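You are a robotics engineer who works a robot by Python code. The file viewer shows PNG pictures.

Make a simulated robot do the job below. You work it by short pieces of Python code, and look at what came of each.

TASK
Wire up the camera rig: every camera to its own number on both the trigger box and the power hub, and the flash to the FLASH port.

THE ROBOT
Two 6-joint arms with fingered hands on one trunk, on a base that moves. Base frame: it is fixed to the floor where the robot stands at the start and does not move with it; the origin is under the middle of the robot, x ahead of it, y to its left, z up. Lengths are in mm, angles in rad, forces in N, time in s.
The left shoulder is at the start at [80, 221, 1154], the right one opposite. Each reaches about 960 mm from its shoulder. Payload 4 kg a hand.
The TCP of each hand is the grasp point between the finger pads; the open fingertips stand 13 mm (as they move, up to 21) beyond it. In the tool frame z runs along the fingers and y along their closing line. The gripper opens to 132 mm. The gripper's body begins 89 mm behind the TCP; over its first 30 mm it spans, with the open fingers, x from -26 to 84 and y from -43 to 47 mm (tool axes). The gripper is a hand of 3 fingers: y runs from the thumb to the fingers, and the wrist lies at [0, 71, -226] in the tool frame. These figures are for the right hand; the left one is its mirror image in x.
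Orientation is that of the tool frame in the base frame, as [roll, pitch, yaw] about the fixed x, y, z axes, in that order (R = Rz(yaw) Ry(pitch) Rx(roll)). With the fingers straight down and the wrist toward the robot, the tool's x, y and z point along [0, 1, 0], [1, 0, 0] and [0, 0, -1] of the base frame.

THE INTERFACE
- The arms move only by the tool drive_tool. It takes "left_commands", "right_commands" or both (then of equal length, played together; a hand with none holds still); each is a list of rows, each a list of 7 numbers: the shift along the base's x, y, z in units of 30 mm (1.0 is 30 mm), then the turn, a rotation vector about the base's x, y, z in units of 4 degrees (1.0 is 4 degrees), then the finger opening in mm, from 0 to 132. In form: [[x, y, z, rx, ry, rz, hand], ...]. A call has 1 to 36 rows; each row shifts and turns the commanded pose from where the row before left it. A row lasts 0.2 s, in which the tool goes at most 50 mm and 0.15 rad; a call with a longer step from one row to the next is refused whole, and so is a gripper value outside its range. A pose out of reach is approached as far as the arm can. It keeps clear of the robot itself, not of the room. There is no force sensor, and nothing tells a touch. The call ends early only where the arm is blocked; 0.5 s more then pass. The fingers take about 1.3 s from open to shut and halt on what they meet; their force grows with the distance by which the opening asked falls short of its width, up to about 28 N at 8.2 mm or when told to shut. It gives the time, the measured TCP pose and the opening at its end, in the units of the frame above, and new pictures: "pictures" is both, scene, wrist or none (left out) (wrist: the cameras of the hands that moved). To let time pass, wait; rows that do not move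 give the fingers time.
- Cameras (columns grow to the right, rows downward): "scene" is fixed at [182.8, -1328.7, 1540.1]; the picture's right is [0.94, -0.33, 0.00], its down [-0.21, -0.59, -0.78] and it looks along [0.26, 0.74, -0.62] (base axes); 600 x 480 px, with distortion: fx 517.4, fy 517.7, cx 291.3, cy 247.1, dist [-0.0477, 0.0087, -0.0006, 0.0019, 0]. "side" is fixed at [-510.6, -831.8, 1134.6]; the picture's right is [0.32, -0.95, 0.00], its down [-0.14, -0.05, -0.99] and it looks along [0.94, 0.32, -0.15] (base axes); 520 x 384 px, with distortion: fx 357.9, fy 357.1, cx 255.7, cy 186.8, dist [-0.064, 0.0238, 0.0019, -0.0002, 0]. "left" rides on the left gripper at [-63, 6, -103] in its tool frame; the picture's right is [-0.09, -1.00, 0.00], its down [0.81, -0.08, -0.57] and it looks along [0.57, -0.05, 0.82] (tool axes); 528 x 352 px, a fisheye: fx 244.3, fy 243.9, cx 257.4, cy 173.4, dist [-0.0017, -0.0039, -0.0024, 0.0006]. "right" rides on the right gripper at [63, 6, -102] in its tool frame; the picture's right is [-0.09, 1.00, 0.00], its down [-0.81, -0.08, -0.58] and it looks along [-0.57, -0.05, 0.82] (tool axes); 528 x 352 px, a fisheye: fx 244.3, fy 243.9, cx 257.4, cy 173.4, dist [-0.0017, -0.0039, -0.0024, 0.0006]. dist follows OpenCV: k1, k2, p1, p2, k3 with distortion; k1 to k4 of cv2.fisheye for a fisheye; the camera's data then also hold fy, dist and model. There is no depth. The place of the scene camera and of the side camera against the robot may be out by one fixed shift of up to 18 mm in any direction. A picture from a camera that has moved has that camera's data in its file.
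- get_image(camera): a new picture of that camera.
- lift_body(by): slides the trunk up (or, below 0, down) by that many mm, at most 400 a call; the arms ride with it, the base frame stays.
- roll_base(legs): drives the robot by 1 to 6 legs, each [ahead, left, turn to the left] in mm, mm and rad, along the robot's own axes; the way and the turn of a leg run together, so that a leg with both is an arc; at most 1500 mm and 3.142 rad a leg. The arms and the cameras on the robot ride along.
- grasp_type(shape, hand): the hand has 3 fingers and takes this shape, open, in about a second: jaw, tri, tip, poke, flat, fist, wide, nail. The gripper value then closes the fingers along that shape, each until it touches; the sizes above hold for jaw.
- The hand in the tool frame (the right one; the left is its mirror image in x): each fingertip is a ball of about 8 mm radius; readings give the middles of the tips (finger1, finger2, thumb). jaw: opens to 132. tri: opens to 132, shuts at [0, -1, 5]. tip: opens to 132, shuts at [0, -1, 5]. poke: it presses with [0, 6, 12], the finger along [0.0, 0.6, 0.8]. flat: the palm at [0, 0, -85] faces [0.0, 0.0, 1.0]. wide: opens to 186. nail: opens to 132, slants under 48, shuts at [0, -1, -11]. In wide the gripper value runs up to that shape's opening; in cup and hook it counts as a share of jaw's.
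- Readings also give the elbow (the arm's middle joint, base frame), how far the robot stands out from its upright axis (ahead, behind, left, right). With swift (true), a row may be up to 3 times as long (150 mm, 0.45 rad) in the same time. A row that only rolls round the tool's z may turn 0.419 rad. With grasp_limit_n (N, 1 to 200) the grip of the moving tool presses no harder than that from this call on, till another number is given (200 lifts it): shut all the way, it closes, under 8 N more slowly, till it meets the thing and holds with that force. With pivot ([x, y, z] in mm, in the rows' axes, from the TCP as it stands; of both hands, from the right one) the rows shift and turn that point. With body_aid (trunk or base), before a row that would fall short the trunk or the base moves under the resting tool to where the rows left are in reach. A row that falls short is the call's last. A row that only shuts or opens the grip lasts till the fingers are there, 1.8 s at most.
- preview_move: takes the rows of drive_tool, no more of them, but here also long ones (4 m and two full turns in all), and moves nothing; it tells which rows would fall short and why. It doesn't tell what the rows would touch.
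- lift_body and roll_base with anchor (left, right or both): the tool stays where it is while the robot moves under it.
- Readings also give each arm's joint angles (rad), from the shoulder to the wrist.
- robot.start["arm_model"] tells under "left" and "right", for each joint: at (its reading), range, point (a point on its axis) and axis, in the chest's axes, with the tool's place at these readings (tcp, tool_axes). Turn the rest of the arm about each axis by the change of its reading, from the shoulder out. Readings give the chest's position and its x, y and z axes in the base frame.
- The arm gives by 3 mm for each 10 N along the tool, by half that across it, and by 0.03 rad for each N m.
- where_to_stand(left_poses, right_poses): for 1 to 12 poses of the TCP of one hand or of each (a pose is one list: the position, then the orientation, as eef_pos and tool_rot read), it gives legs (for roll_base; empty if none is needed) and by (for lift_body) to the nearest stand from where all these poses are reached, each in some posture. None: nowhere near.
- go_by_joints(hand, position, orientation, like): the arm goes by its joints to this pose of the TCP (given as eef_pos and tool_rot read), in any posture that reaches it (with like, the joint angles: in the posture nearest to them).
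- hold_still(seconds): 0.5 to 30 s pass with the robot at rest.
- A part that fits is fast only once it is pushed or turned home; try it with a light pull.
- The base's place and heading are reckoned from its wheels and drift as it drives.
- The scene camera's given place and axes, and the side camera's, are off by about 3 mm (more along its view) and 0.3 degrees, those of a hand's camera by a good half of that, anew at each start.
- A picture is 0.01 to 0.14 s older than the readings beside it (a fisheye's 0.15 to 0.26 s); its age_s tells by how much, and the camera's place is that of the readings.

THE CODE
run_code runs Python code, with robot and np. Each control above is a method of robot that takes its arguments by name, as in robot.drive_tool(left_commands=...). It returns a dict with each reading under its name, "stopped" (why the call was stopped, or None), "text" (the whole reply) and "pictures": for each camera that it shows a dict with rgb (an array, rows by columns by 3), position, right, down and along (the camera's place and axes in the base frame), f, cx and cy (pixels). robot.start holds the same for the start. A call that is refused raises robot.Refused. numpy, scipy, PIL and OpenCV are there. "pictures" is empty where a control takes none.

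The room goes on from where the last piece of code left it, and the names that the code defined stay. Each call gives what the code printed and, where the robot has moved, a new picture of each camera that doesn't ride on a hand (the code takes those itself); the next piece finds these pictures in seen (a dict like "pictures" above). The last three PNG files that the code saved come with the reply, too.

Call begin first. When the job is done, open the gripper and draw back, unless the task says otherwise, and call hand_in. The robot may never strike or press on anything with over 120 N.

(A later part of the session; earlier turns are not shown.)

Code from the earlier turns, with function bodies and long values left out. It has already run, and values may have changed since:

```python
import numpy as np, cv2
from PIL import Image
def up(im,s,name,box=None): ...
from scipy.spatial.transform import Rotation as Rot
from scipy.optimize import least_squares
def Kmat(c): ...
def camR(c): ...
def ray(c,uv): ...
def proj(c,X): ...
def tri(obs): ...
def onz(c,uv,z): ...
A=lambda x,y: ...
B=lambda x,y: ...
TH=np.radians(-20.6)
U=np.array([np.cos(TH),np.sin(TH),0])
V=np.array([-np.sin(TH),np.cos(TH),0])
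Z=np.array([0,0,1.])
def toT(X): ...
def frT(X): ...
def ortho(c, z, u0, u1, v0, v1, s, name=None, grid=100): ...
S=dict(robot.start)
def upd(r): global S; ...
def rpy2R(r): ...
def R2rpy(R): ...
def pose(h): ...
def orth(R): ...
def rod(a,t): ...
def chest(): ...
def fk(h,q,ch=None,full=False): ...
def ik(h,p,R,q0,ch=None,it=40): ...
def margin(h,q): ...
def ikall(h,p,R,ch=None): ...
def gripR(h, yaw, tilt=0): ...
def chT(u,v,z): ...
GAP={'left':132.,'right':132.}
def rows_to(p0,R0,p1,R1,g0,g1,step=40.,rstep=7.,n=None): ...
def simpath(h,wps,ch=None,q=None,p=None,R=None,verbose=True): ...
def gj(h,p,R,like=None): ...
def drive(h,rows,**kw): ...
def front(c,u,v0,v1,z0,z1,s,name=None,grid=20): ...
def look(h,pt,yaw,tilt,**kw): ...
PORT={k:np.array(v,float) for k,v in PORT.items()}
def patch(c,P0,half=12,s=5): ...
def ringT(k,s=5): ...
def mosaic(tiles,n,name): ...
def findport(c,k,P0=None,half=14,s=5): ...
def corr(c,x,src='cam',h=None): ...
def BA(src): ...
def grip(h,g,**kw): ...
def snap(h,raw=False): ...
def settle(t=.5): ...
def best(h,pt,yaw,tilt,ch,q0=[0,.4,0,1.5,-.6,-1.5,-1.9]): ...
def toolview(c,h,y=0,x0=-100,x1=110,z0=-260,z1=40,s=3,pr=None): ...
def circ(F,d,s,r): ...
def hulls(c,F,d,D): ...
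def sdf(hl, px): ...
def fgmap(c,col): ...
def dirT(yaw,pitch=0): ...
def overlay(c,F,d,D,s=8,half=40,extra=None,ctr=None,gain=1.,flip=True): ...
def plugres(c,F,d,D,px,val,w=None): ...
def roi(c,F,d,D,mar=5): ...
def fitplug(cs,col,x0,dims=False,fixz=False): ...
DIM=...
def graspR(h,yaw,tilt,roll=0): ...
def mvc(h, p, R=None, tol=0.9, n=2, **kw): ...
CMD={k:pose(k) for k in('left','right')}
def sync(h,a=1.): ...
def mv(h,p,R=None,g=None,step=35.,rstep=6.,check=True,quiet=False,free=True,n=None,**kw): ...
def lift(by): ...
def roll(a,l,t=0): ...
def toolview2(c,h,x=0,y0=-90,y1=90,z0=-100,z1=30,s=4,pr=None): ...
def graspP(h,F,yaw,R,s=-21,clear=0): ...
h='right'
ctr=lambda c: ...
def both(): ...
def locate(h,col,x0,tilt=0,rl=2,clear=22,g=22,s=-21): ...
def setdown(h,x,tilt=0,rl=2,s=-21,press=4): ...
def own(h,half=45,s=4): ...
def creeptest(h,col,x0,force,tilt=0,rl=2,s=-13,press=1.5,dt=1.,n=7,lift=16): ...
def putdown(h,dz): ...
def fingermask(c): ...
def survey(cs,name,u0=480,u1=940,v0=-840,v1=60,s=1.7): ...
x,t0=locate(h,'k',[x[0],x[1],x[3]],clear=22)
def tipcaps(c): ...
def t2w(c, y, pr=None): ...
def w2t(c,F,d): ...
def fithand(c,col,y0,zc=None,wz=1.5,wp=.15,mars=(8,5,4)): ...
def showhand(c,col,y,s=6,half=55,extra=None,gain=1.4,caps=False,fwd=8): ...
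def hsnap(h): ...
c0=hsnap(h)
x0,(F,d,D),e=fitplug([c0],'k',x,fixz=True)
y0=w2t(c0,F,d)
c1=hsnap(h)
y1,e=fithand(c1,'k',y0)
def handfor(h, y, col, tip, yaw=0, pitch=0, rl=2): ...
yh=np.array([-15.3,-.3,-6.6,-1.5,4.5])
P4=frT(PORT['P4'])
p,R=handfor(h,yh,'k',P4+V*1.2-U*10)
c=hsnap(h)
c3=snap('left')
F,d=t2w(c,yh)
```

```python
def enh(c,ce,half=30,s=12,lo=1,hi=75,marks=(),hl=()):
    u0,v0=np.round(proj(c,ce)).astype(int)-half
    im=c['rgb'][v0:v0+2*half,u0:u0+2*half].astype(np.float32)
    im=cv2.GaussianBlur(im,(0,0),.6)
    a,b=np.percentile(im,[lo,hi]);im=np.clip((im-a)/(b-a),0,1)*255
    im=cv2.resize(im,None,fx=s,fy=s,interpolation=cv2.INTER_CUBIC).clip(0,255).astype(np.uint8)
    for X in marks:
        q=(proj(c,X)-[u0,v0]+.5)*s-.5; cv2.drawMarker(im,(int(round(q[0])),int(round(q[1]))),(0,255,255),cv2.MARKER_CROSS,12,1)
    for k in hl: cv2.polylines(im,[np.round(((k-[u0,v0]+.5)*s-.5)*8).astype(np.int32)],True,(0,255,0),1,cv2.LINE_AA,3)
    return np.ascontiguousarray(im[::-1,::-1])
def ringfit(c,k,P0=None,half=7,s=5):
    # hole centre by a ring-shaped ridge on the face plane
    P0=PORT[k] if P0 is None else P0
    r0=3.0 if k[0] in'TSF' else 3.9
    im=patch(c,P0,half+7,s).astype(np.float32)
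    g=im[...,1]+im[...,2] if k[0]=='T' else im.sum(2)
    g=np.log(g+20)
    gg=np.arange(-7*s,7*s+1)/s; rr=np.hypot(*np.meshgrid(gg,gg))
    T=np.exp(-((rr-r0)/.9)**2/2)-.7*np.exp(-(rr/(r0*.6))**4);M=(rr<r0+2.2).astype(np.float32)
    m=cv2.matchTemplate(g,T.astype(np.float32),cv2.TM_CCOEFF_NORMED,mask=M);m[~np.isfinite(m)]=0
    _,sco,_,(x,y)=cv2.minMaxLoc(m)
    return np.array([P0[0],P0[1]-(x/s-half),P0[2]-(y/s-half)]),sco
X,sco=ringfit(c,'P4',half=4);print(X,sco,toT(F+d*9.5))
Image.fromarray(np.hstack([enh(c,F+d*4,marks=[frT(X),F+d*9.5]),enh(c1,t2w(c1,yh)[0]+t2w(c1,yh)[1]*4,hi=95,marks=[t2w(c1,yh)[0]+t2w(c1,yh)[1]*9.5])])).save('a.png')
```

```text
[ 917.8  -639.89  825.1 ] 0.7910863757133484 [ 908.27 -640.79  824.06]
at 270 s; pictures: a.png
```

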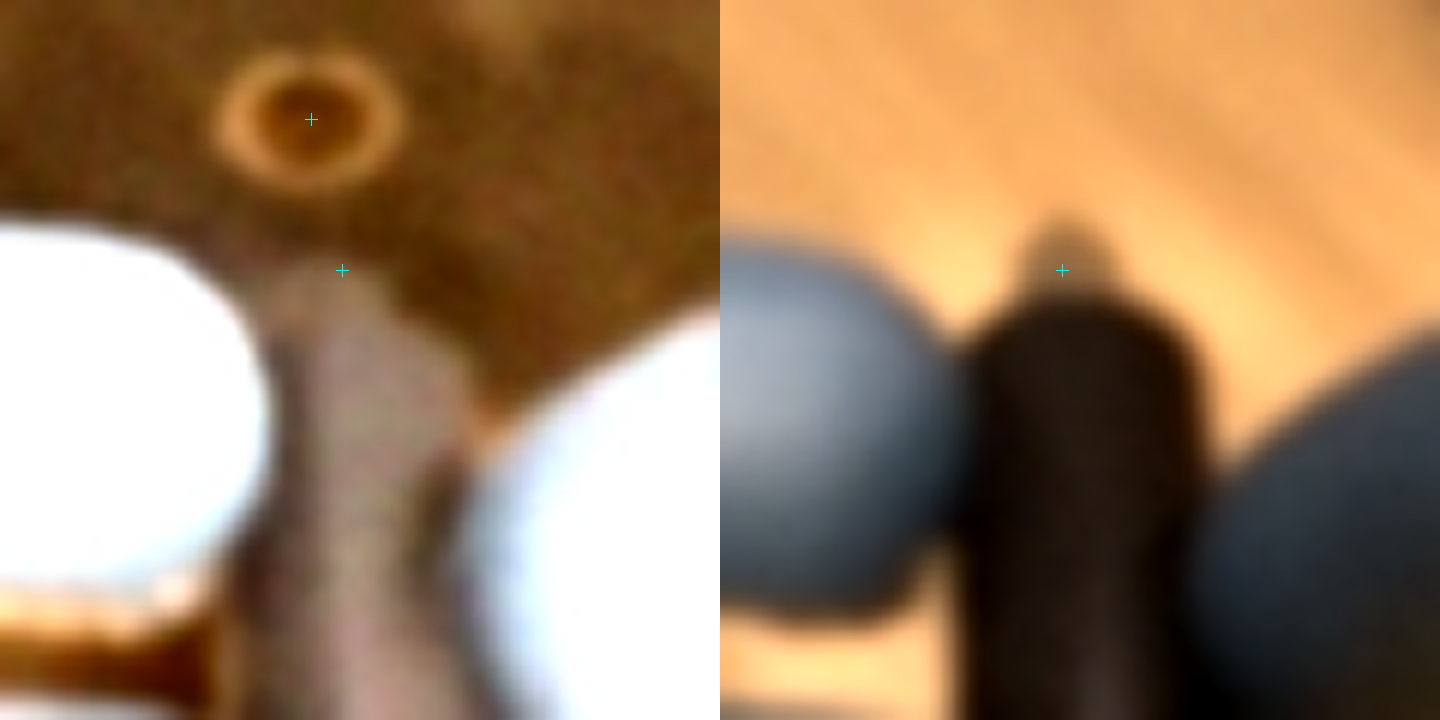

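```python
def relmove(h,c,p,R,**kw):
    # apply the difference between wanted and seen pose to the command
    p0,R0=CMD[h]
    return mv(h,p0+(p-c['tcp']),R@c['R'].T@R0,free=False,**kw)
yh=np.array([-15.3,-.2,-5.3,-1.,10.5])
PX=frT(X)
p,R=handfor(h,yh,'k',PX-U*7);relmove(h,c,p,R,step=10,rstep=4);settle()
c=hsnap(h);F,d=t2w(c,yh)
X,sco=ringfit(c,'P4',half=4);print(X,sco,toT(F+d*9.5),S[h+'_finger_gap'])
Image.fromarray(np.hstack([enh(c,F+d*4,marks=[frT(X),F+d*9.5]),showhand(c,'k',yh,s=6,half=60,gain=1.8)])).save('a.png')
```

```text
right at [ 888.26 -638.82  817.5 ] err [ 1.6  -0.89 -0.6 ] [ 0.19  0.06 -0.02] gap 6.1 t 271.3
[ 917.8  -638.89  824.9 ] 0.7798601984977722 [ 910.75 -638.26  826.14] 6.1
at 272 s; pictures: scene, side, a.png
```

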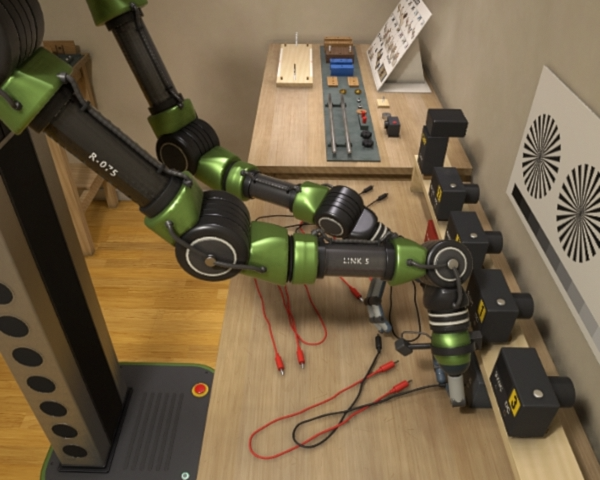

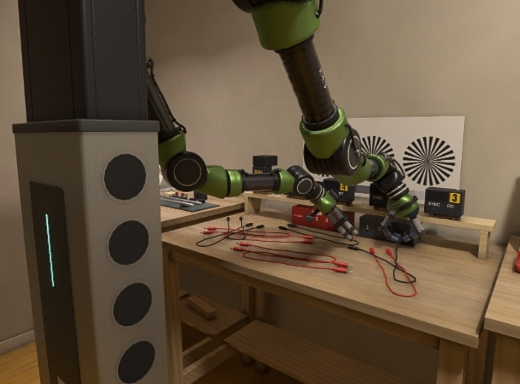

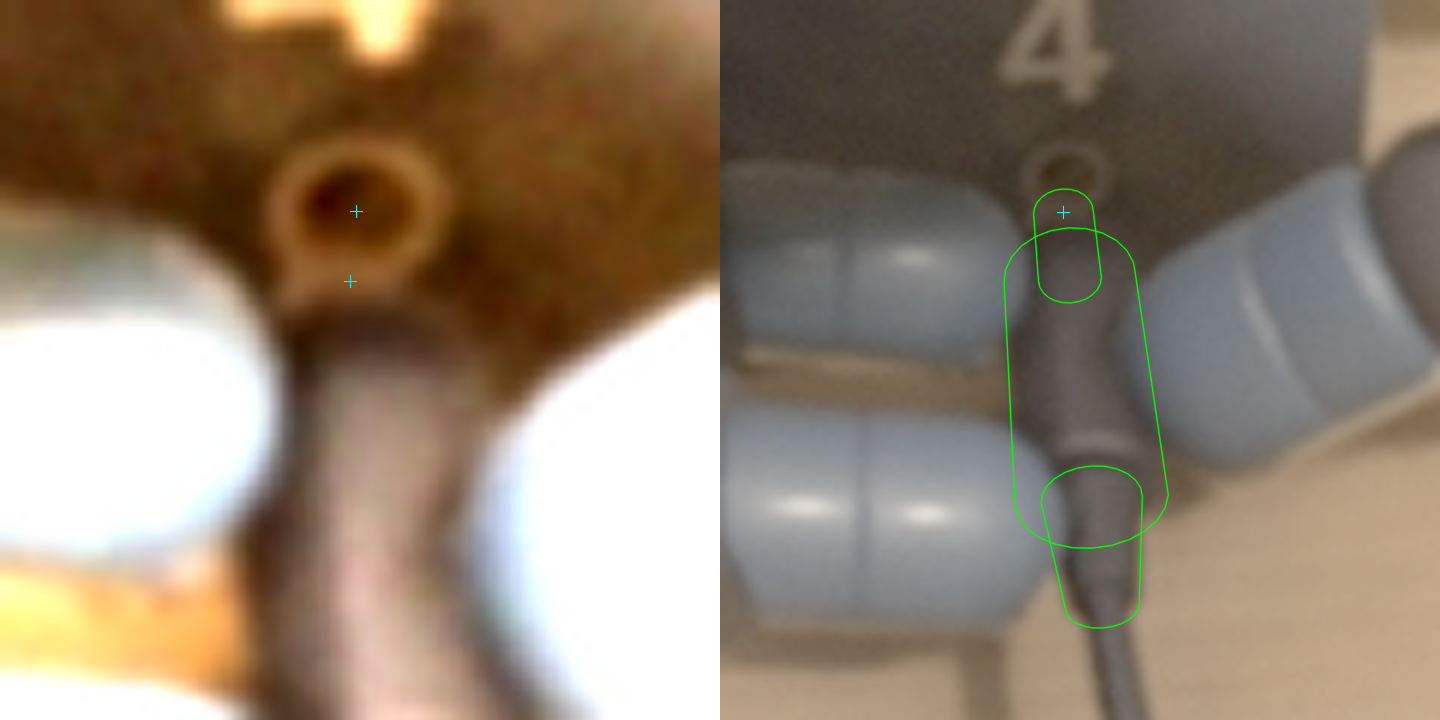

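```python
PX=frT(X)
p,R=handfor(h,yh,'k',PX+U*5+Z*.5);relmove(h,c,p,R,step=4);settle()
c=hsnap(h);F,d=t2w(c,yh);print(toT(F+d*9.5),S[h+'_finger_gap'],S[h+'_fingertips'])
c3=snap('left')
Image.fromarray(np.hstack([enh(c,F+d*4,marks=[PX,F+d*9.5]),showhand(c,'k',yh,s=6,half=60,gain=1.8)])).save('a.png')
```

```text
right at [ 898.79 -637.85  817.7 ] err [0.09 0.82 0.33] [ 0.51  0.03 -0.18] gap 5.2 t 273.3
[ 922.19 -638.84  825.62] 3.6 [[11.9, 7.5, -11.3], [-11.9, 10.3, -11.4], [-0.8, -9.3, -13.0]]
at 274 s; pictures: scene, side, a.png
```

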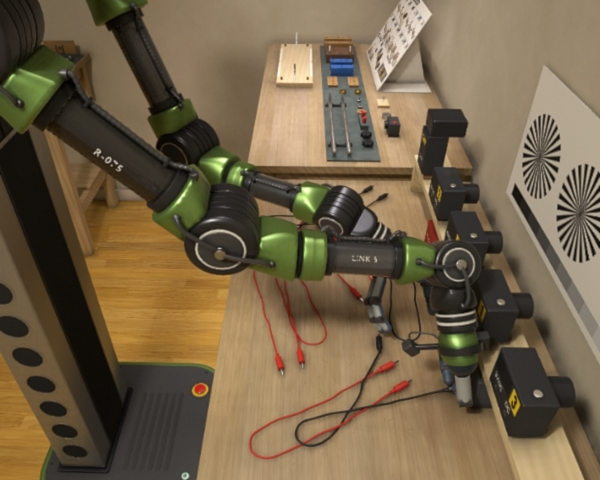

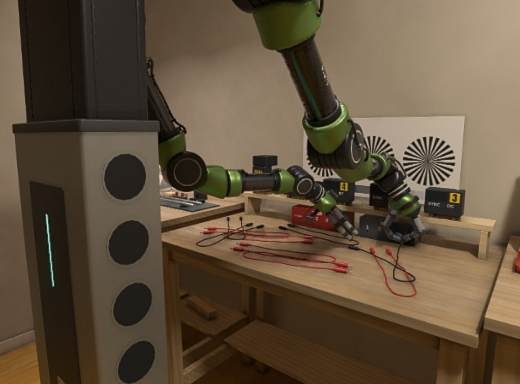

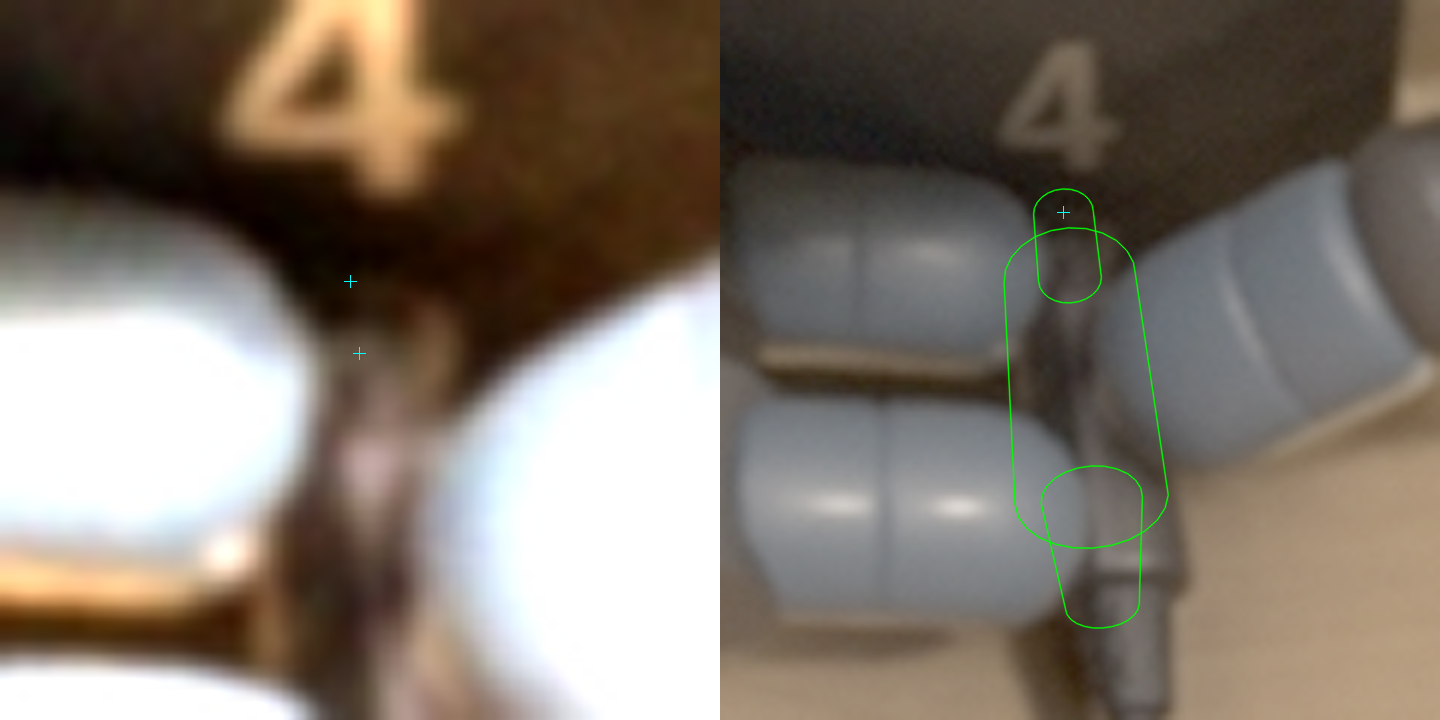

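```python
t0=overlay(c3,None,d,D,s=10,half=35,ctr=PX-U*10,gain=1.6)
grip(h,24,grasp_limit_n=200);settle()
c=hsnap(h)
Image.fromarray(np.hstack([t0,overlay(c,None,d,D,s=5,half=70,ctr=PX-U*18,gain=1.8)])).save('a.png')
```

```text
at 276 s; pictures: scene, side, a.png
```

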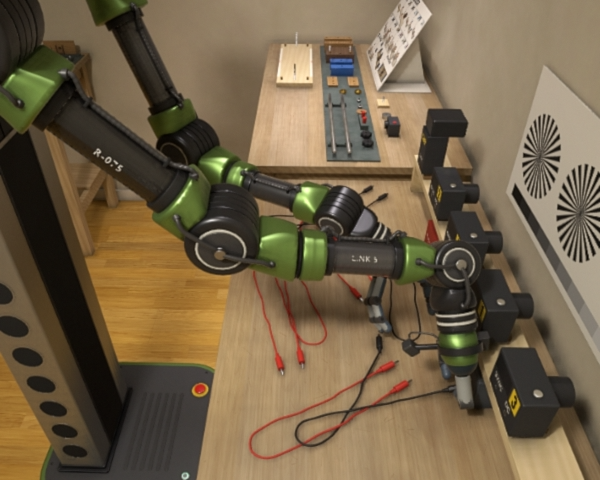

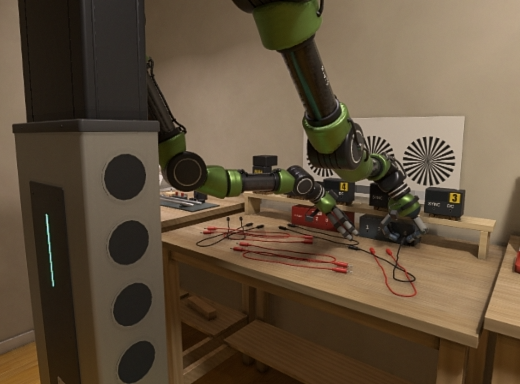

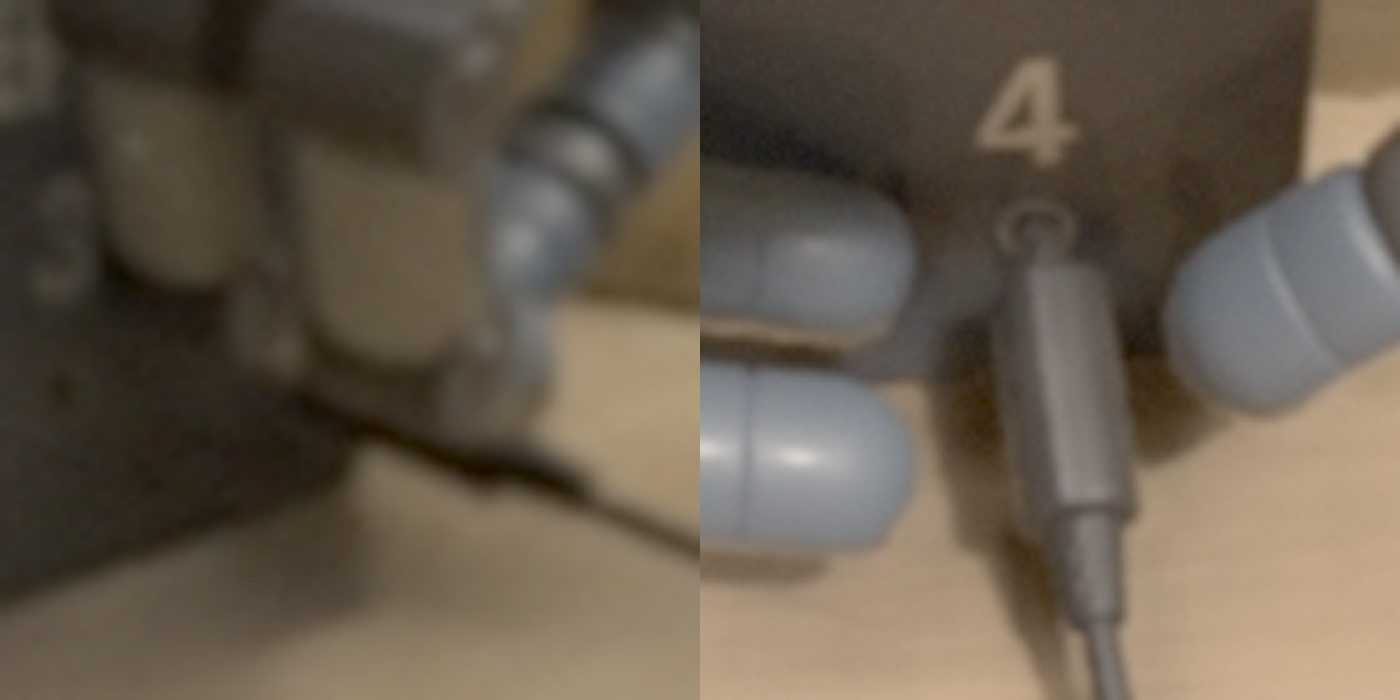

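```python
p,R=CMD[h];mv(h,p-U*15+Z*35,R,step=10);settle()
c=hsnap(h);c3=snap('left')
F=PX-U*7-Z*3;d=dirT(2,22)
Image.fromarray(np.hstack([overlay(c,F,d,DIM['k'],s=9,half=40,gain=1.8,extra=[PX]),overlay(c3,F,d,DIM['k'],s=9,half=40,gain=1.8,extra=[PX])])).save('a.png')
```

```text
right at [ 882.56 -638.72  853.  ] err [-1.14 -0.05  0.63] [ 0.51  0.03 -0.12] gap 23.2 t 276.9
at 277 s; pictures: scene, side, a.png
```

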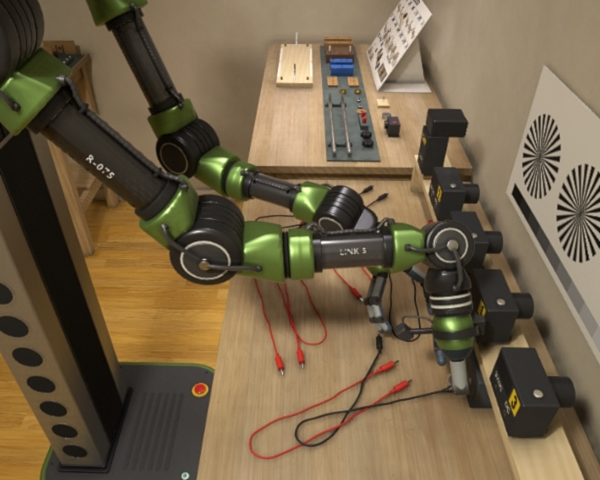

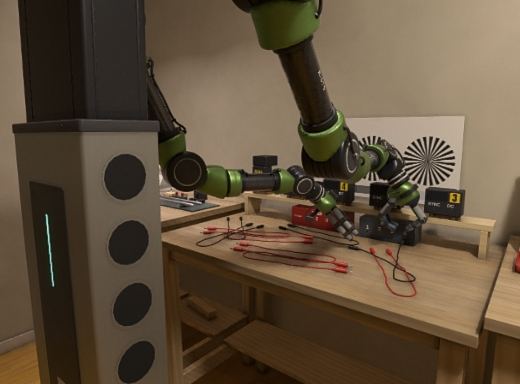

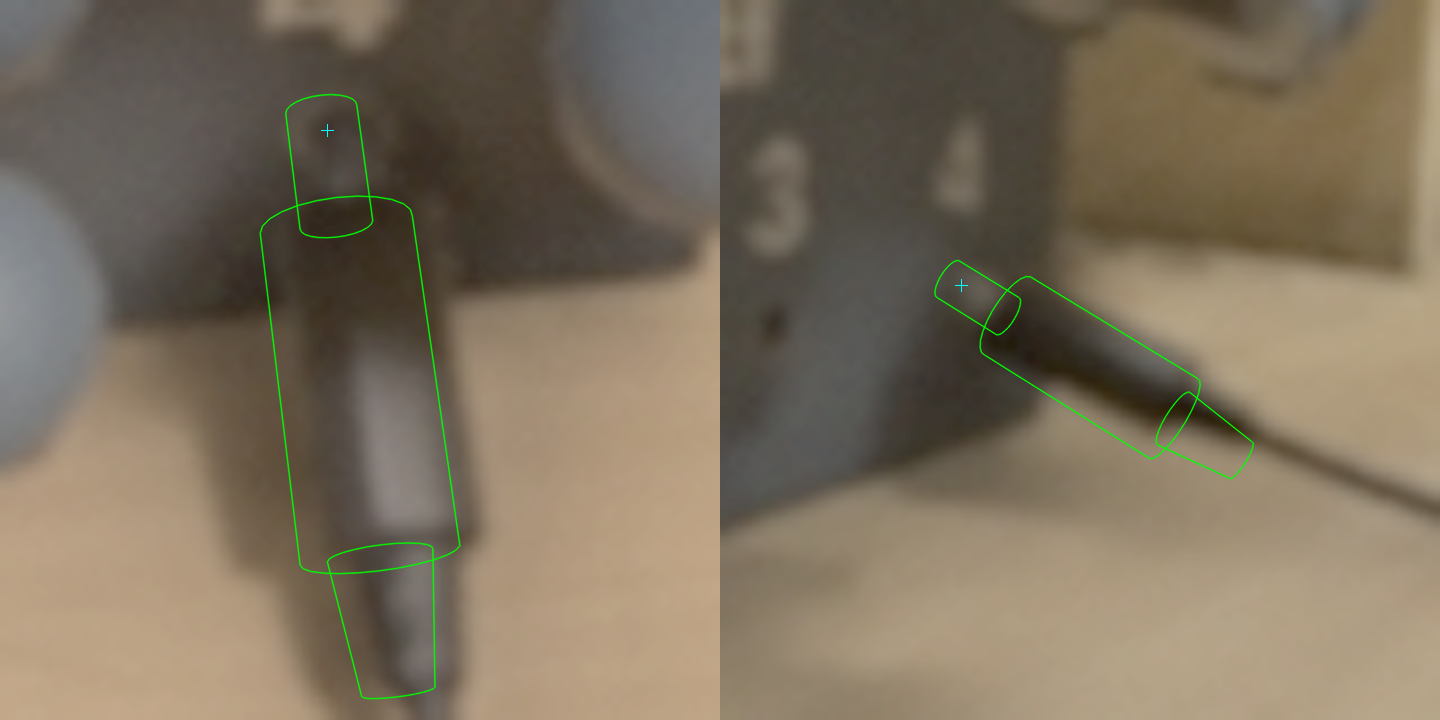

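```python
def midgrasp(h,F,yaw,pitch,s=-21.5,rel=8,rl=2):
    R=graspR(h,yaw,pitch+rel,rl)
    return F+dirT(yaw,pitch)*s-R@np.array([0,-.7,-11.7]),R
PX=frT([917.8,-639.5,825.1])
d=dirT(2.5,16);F=PX-d*7.2
p,R=midgrasp(h,F,2.5,16)
mv(h,p+Z*20-U*5,R,step=10,rstep=4);mv(h,p,R,step=8);settle()
c=hsnap(h);c3=snap('left')
Image.fromarray(np.hstack([overlay(c,F,d,DIM['k'],s=7,half=50,gain=1.8,extra=[PX]),overlay(c3,F,d,DIM['k'],s=10,half=35,gain=1.8,extra=[PX])])).save('a.png')
```

```text
right at [ 891.9  -639.69  827.1 ] err [ 1.95 -0.27  0.57] [-0.19  0.03  0.19] gap 23.2 t 278.9
right at [ 896.05 -639.95  806.3 ] err [ 1.11 -0.52 -0.23] [-0.19  0.03  0.19] gap 23.2 t 279.9
at 280 s; pictures: scene, side, a.png
```

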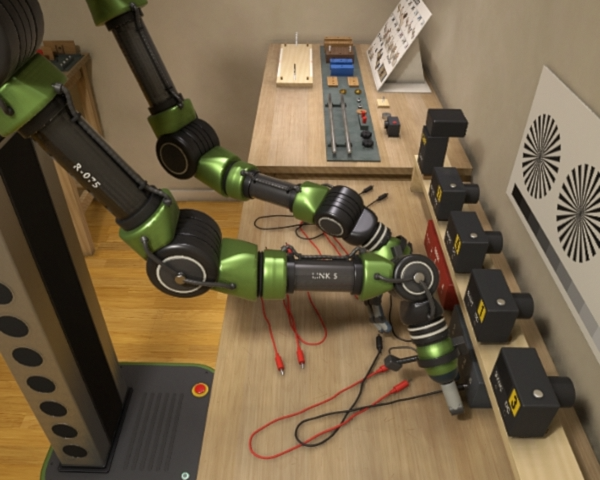

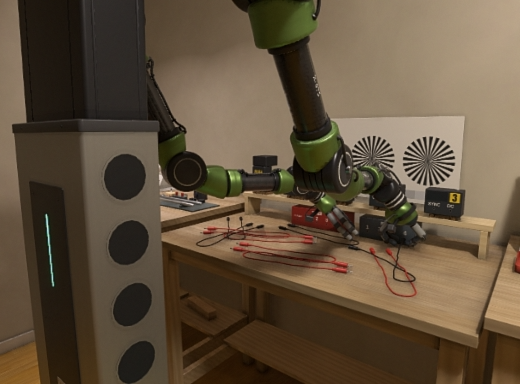

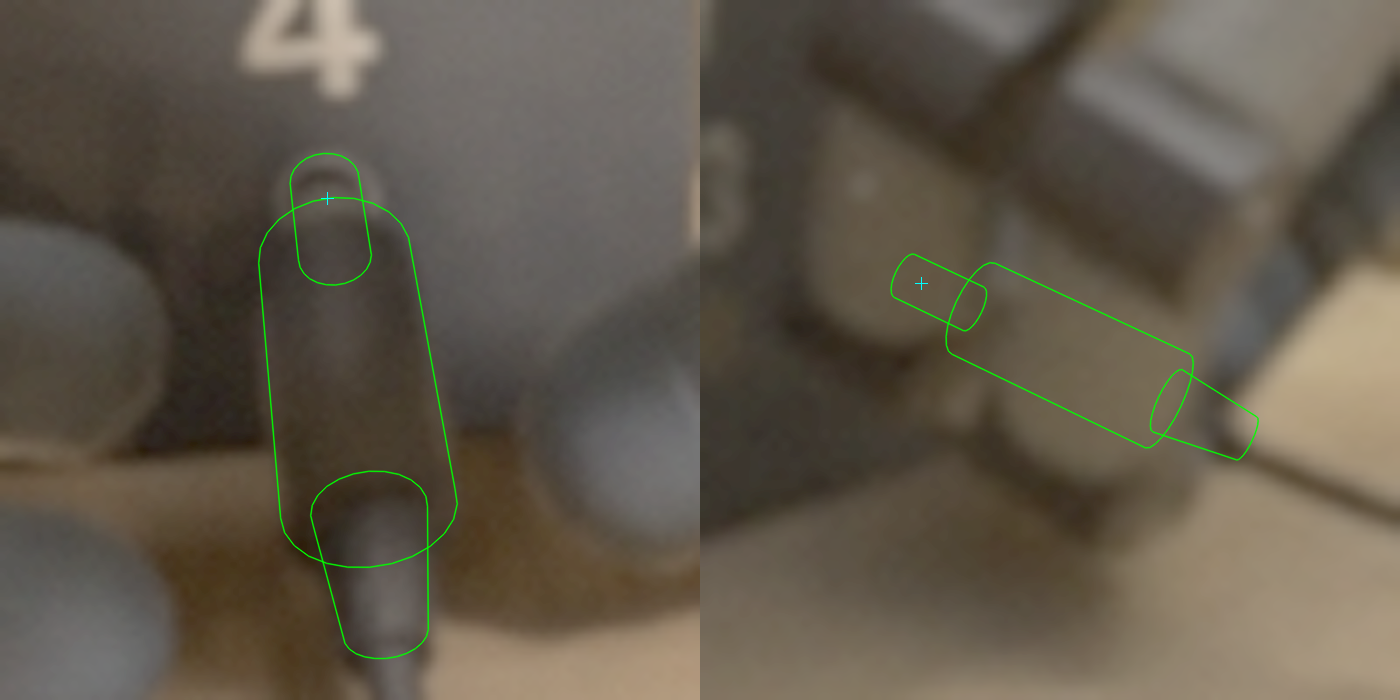

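```python
def pv(h,ce,half=50,s=5,gain=1.8,F=None,d=None,col='k',extra=None):
    c=hsnap(h);print('  gap',S[h+'_finger_gap'],S[h+'_fingertips'])
    return overlay(c,F,d,DIM[col],s=s,half=half,gain=gain,ctr=ce,extra=extra)
grip(h,0,grasp_limit_n=4);tiles=[pv(h,PX-U*18)]
grip(h,0,grasp_limit_n=12);tiles.append(pv(h,PX-U*18))
def swing(h,piv,rv,dp=np.zeros(3),n=4):
    p0,R0=CMD[h];rows=[];pp=p0
    for i in range(1,n+1):
        Q=Rot.from_rotvec(np.radians(rv)*i/n).as_matrix();p=piv+Q@(p0-piv)+dp*i/n
        rows.append(list(map(float,np.r_[(p-pp)/30,rv/n/4,GAP[h]])));pp=p
    r=drive(h,rows);CMD[h]=(p,Q@R0);print('swing err',toT(pose(h)[0]-p),S[h+'_finger_gap'])
swing(h,PX,V*15,U*1.5);tiles.append(pv(h,PX-U*18))
mosaic(tiles,3,'a.png')
```

```text
gap 6.6 [[11.6, 10.7, -11.6], [-12.3, 12.7, -9.7], [-0.4, -12.5, -11.8]]
  gap 5.7 [[12.7, 9.9, -10.7], [-12.5, 11.4, -10.8], [0.3, -10.7, -11.7]]
swing err [1.3  0.79 0.77] 5.6
  gap 5.6 [[12.7, 9.9, -10.7], [-12.5, 11.4, -10.8], [0.3, -10.7, -11.7]]
at 284 s; pictures: scene, side, a.png
```

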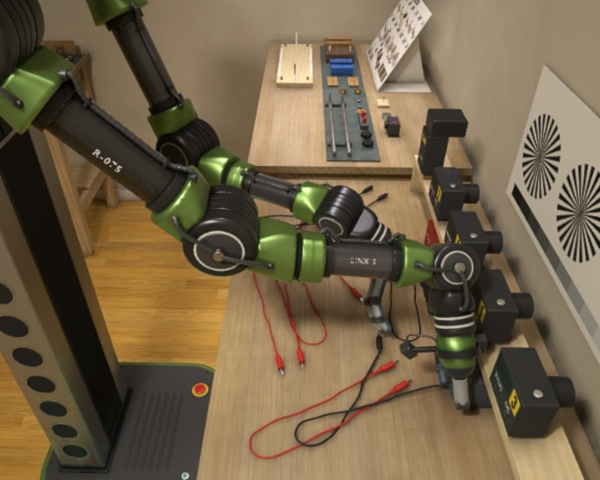

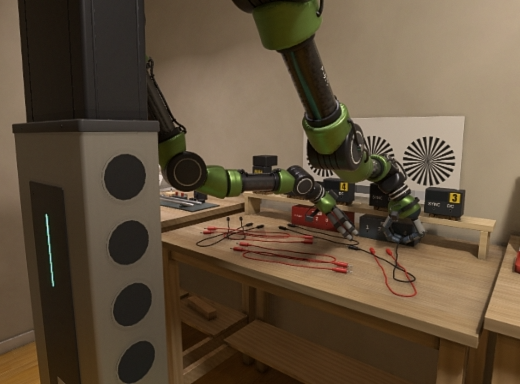

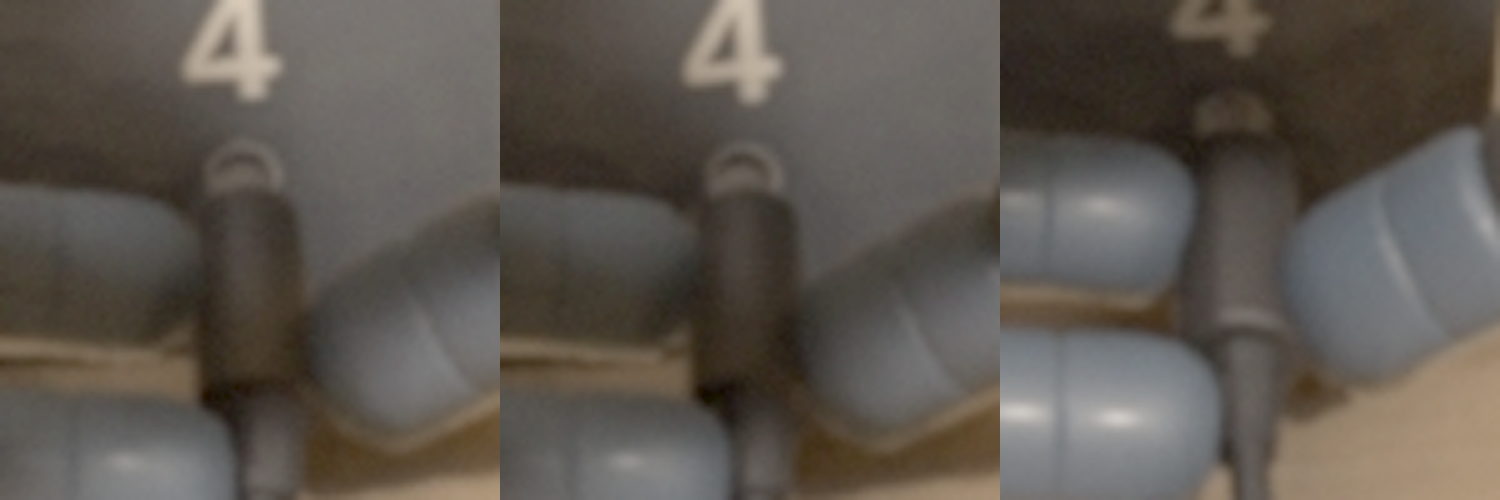

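```python
tiles=[]
for i in range(3):
    p,R=CMD[h];mv(h,p+U*2.5,R,step=2,free=False);tiles.append(pv(h,PX-U*18))
mosaic(tiles,3,'a.png')
```

```text
right at [ 892.61 -638.47  812.6 ] err [-2.61  1.12 -0.33] [-0.01 -0.07 -0.08] gap 5.6 t 284.4
  gap 5.6 [[12.7, 9.9, -10.7], [-11.8, 11.0, -11.2], [0.3, -10.7, -11.7]]
right at [ 894.8 -638.6  813. ] err [-2.92  0.98  0.07] [-0.07  0.04 -0.03] gap 5.7 t 285.0
  gap 5.7 [[12.7, 9.9, -10.7], [-11.8, 11.0, -11.2], [0.3, -10.7, -11.7]]
right at [ 897.58 -638.31  812.4 ] err [-2.65  1.27 -0.53] [-0.07  0.04 -0.03] gap 5.7 t 285.8
  gap 5.7 [[12.7, 9.9, -10.7], [-11.8, 11.0, -11.2], [0.3, -11.1, -13.3]]
at 286 s; pictures: scene, side, a.png
```

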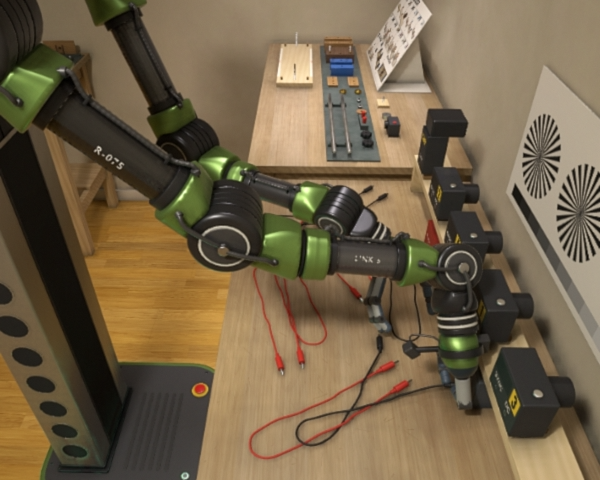

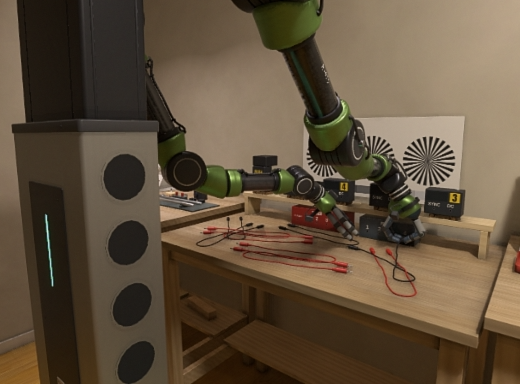

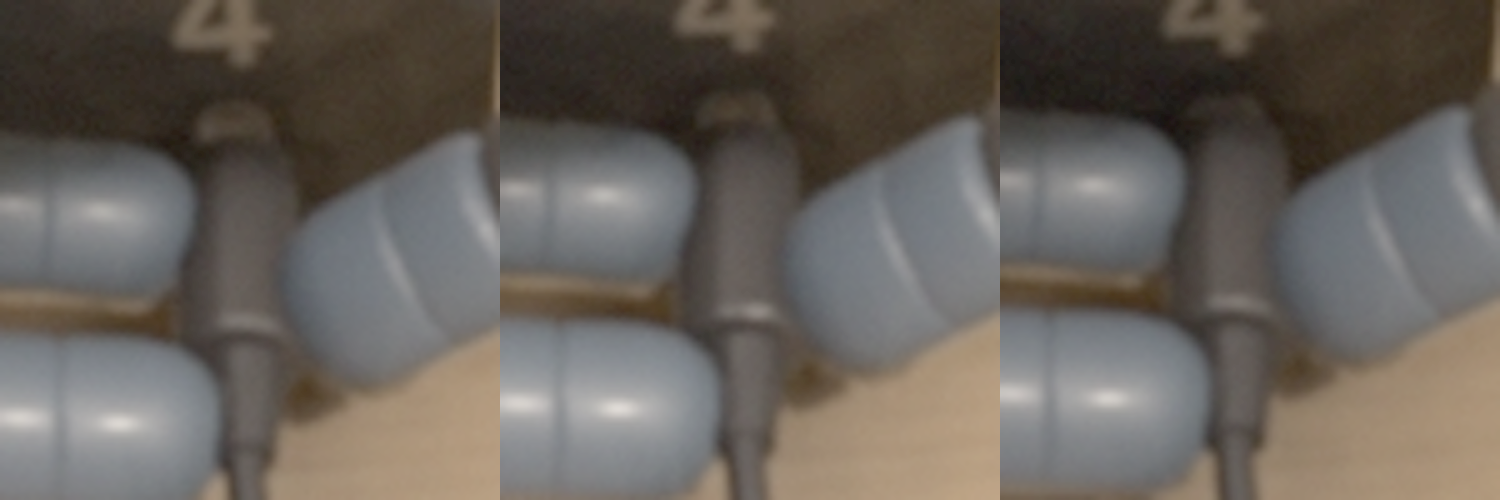

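```python
tiles=[]
for i in range(3):
    p,R=CMD[h];mv(h,p+U*2,R,step=2,free=False);tiles.append(pv(h,PX-U*18))
mosaic(tiles,3,'a.png')
```

```text
right at [ 900.03 -638.88  812.3 ] err [-2.19  0.7  -0.63] [-0.07 -0.07 -0.03] gap 6.1 t 286.5
  gap 6.1 [[12.7, 9.9, -10.7], [-11.8, 11.0, -11.2], [0.3, -11.1, -13.3]]
right at [ 900.95 -639.61  812.4 ] err [-3.27 -0.02 -0.53] [0.04 0.16 0.04] gap 6.1 t 287.3
  gap 6.1 [[12.7, 9.9, -10.7], [-12.3, 11.6, -10.7], [0.3, -11.1, -13.3]]
right at [ 901.37 -639.87  812.3 ] err [-4.85 -0.29 -0.63] [0.04 0.16 0.04] gap 6.1 t 288.1
  gap 6.1 [[12.7, 9.9, -10.7], [-12.3, 11.6, -10.7], [0.3, -11.1, -13.3]]
at 288 s; pictures: scene, side, a.png
```

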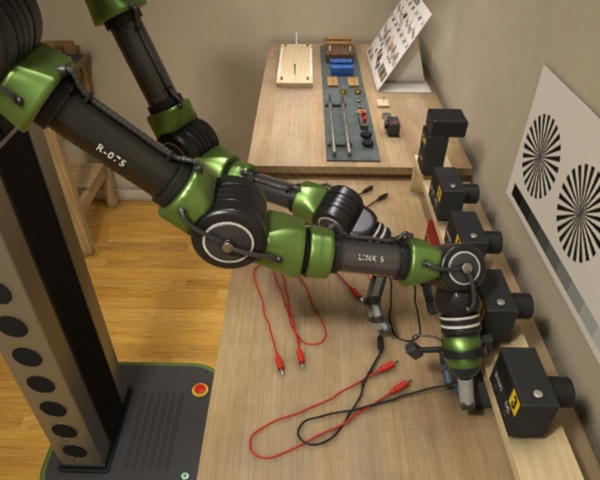

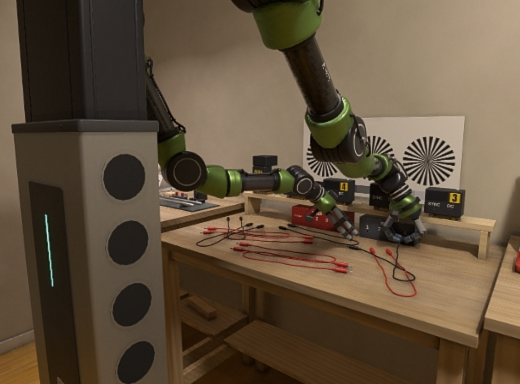

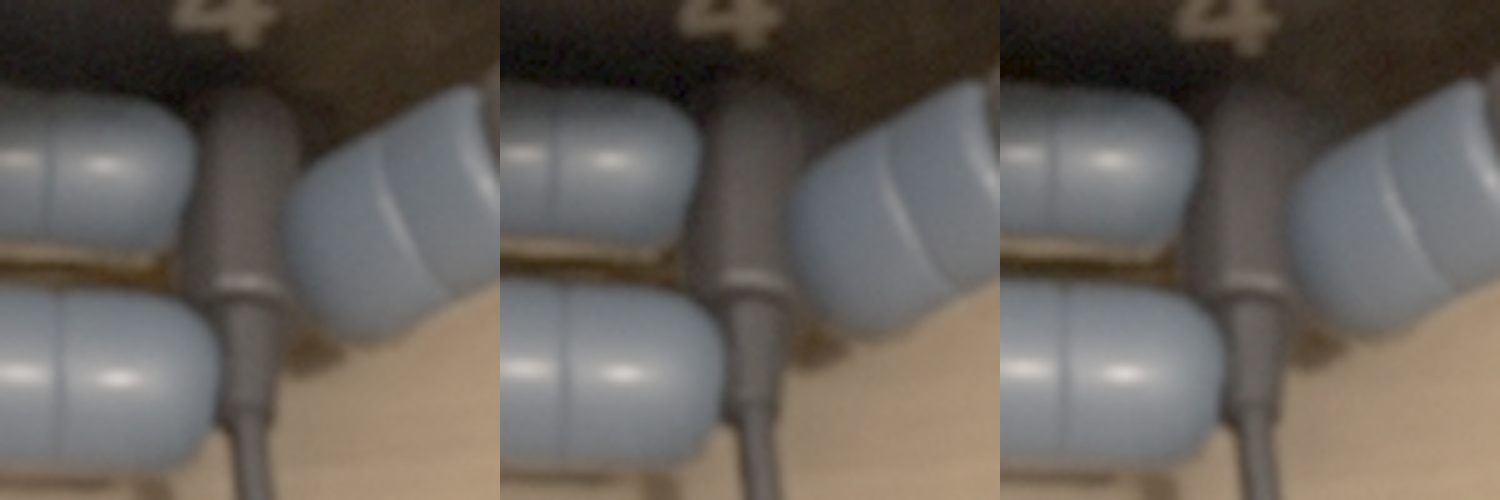

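```python
p,R=CMD[h];mv(h,p-U*4,R,step=4,free=False);grip(h,22,grasp_limit_n=200)
p,R=CMD[h];mv(h,p-U*6+Z*10,R,step=6,quiet=True);mv(h,p-U*25+Z*40,R,step=15);settle()
c=hsnap(h);c3=snap('left')
F=PX;d=U
Image.fromarray(np.hstack([overlay(c,F,d,DIM['k'],s=9,half=40,gain=1.8),overlay(c3,F,d,DIM['k'],s=12,half=30,gain=1.8)])).save('a.png')
Image.fromarray(np.hstack([overlay(c,None,d,DIM['k'],s=9,half=40,gain=1.8,ctr=F-U*10),overlay(c3,None,d,DIM['k'],s=12,half=30,gain=1.8,ctr=F-U*10)])).save('b.png')
```

```text
right at [ 900.98 -639.7   812.6 ] err [-1.24 -0.12 -0.33] [0.04 0.04 0.04] gap 6.1 t 288.7
right at [ 877.66 -639.6   853.3 ] err [ 0.43 -0.02  0.37] [ 0.1  -0.13  0.05] gap 22.7 t 291.8
at 292 s; pictures: scene, side, a.png, b.png
```

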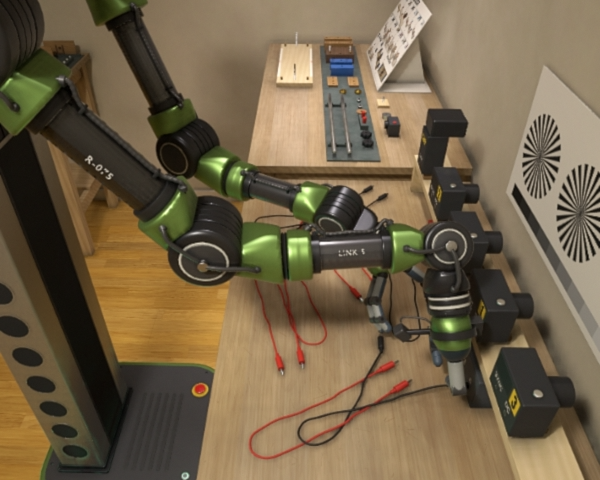

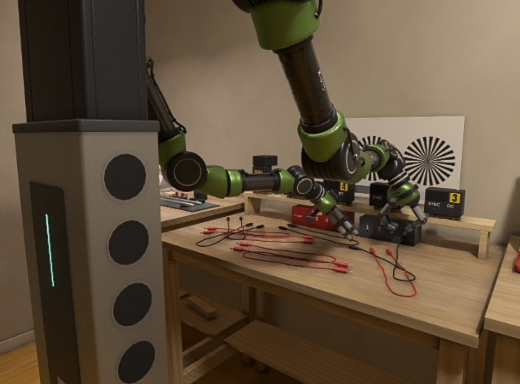

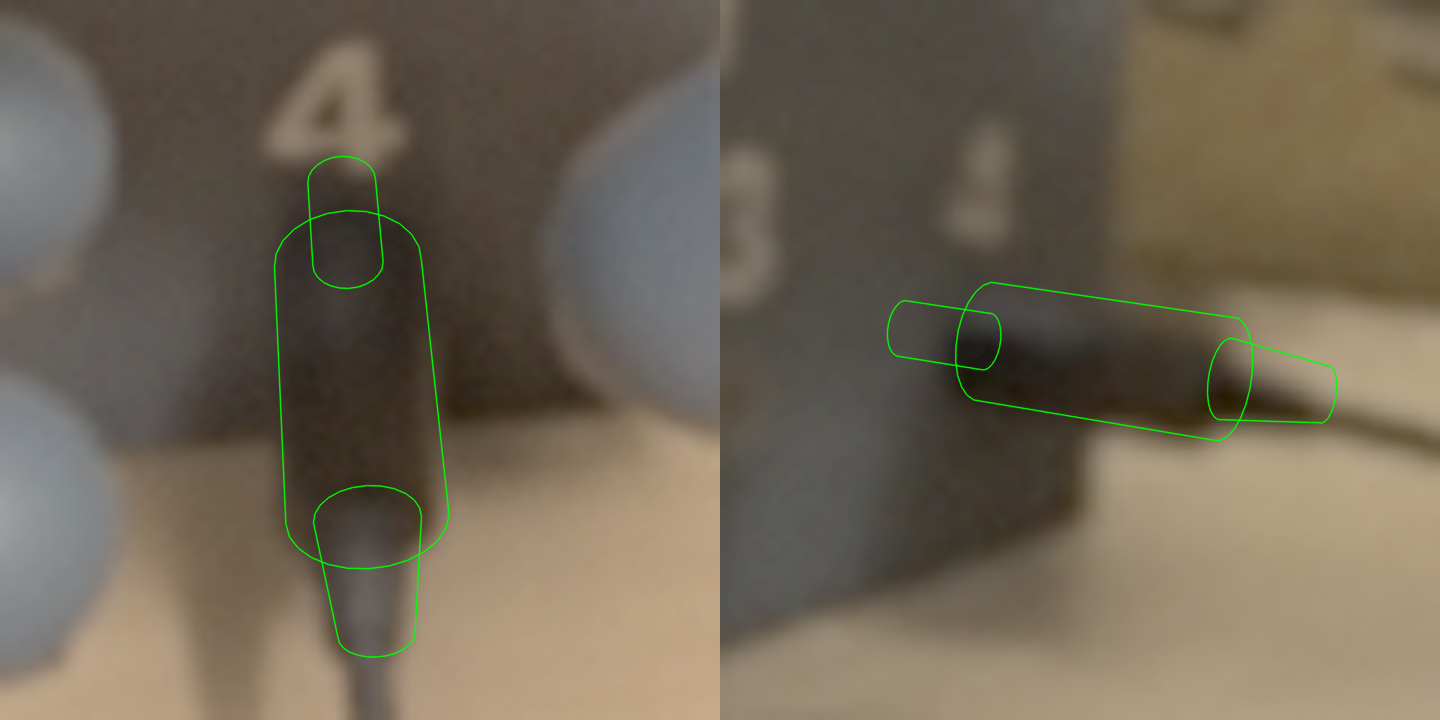

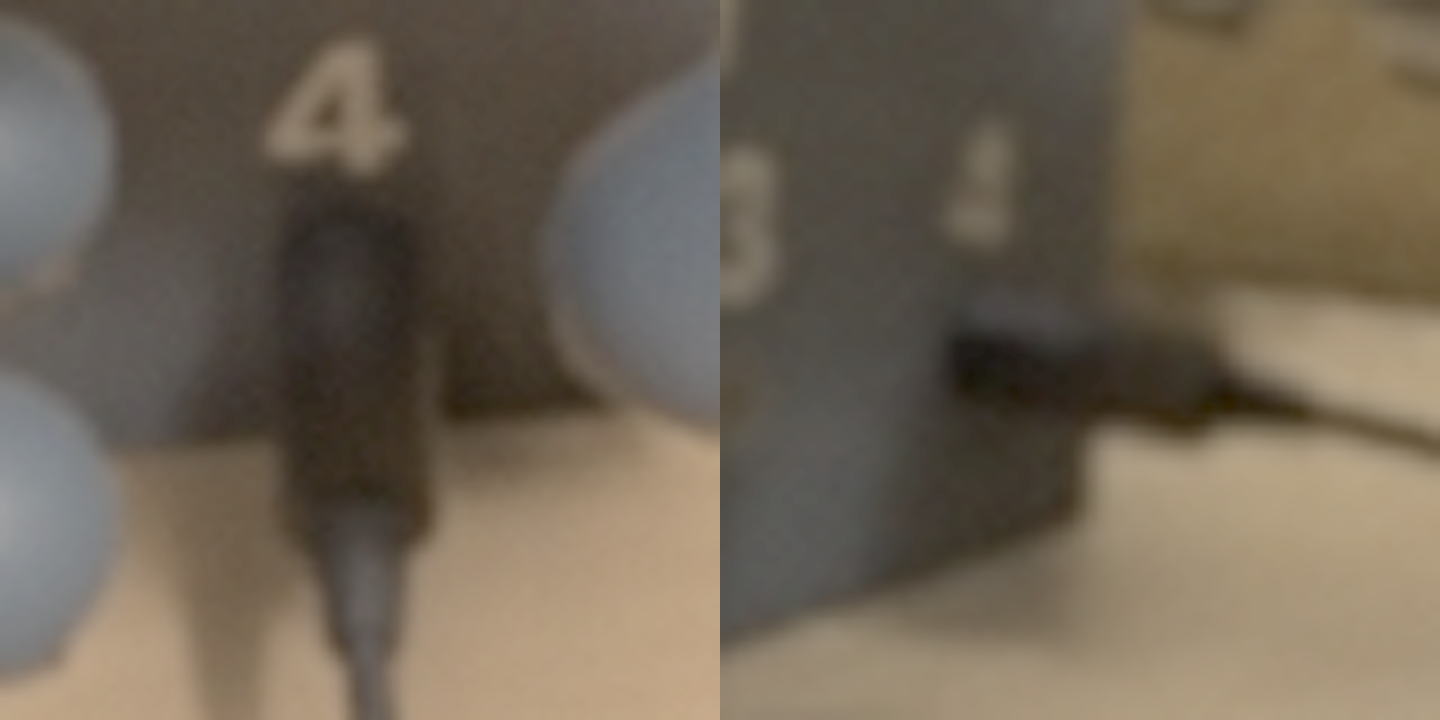

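```python
DIM['k'].update(rb=5.4,Lb=24.5,r1=3.5,r2=2.5,Lr=10.);DIM['r'].update(rb=5.6,Lb=25.,r1=3.6,r2=2.5,Lr=10.)
def fgmap(c,col):
    im=c['rgb'].astype(np.float32)
    if col=='r': return (im[...,0]-im[...,1])/(im.sum(2)/3+15)
    return -np.sqrt(im[...,0]+5)
def basev(): return toT(S['robot x, y, heading'][:2]+[0])[1]
def parkleft():
    p=toT(CMD['left'][0])
    if p[2]<900: mv('left',frT([p[0]-50,p[1]+80,930]),quiet=True)
    mv('left',frT([600,basev()+400,1000]),gripR('left',-20,15),quiet=True)
def goto_v(v,u=190):
    b=toT(S['robot x, y, heading'][:2]+[0]);e=S['robot x, y, heading'][2]-TH
    du,dv=u-b[0],v-b[1]
    return roll(du*np.cos(e)+dv*np.sin(e),-du*np.sin(e)+dv*np.cos(e),-e if abs(e)>.01 else 0)
parkleft()
mv(h,frT([780,-560,900]),graspR(h,30,5,2),quiet=True)
goto_v(-290)
mv(h,frT([810,-300,880]),graspR(h,80,0,2),quiet=True)
x,t0=locate(h,'k',[838,-222,85],g=20,s=-30,clear=25)
Image.fromarray(np.hstack([cv2.resize(t0,(528,528)),cv2.resize(snap(h)['rgb'][::-1,::-1],(792,528))])).save('a.png')
```

```text
base None [ 189.03 -290.89] -0.08377640422271744
plug [ 835.36 -229.74  806.83   86.18    0.25] 0.63
at 305 s; pictures: scene, side, a.png
```

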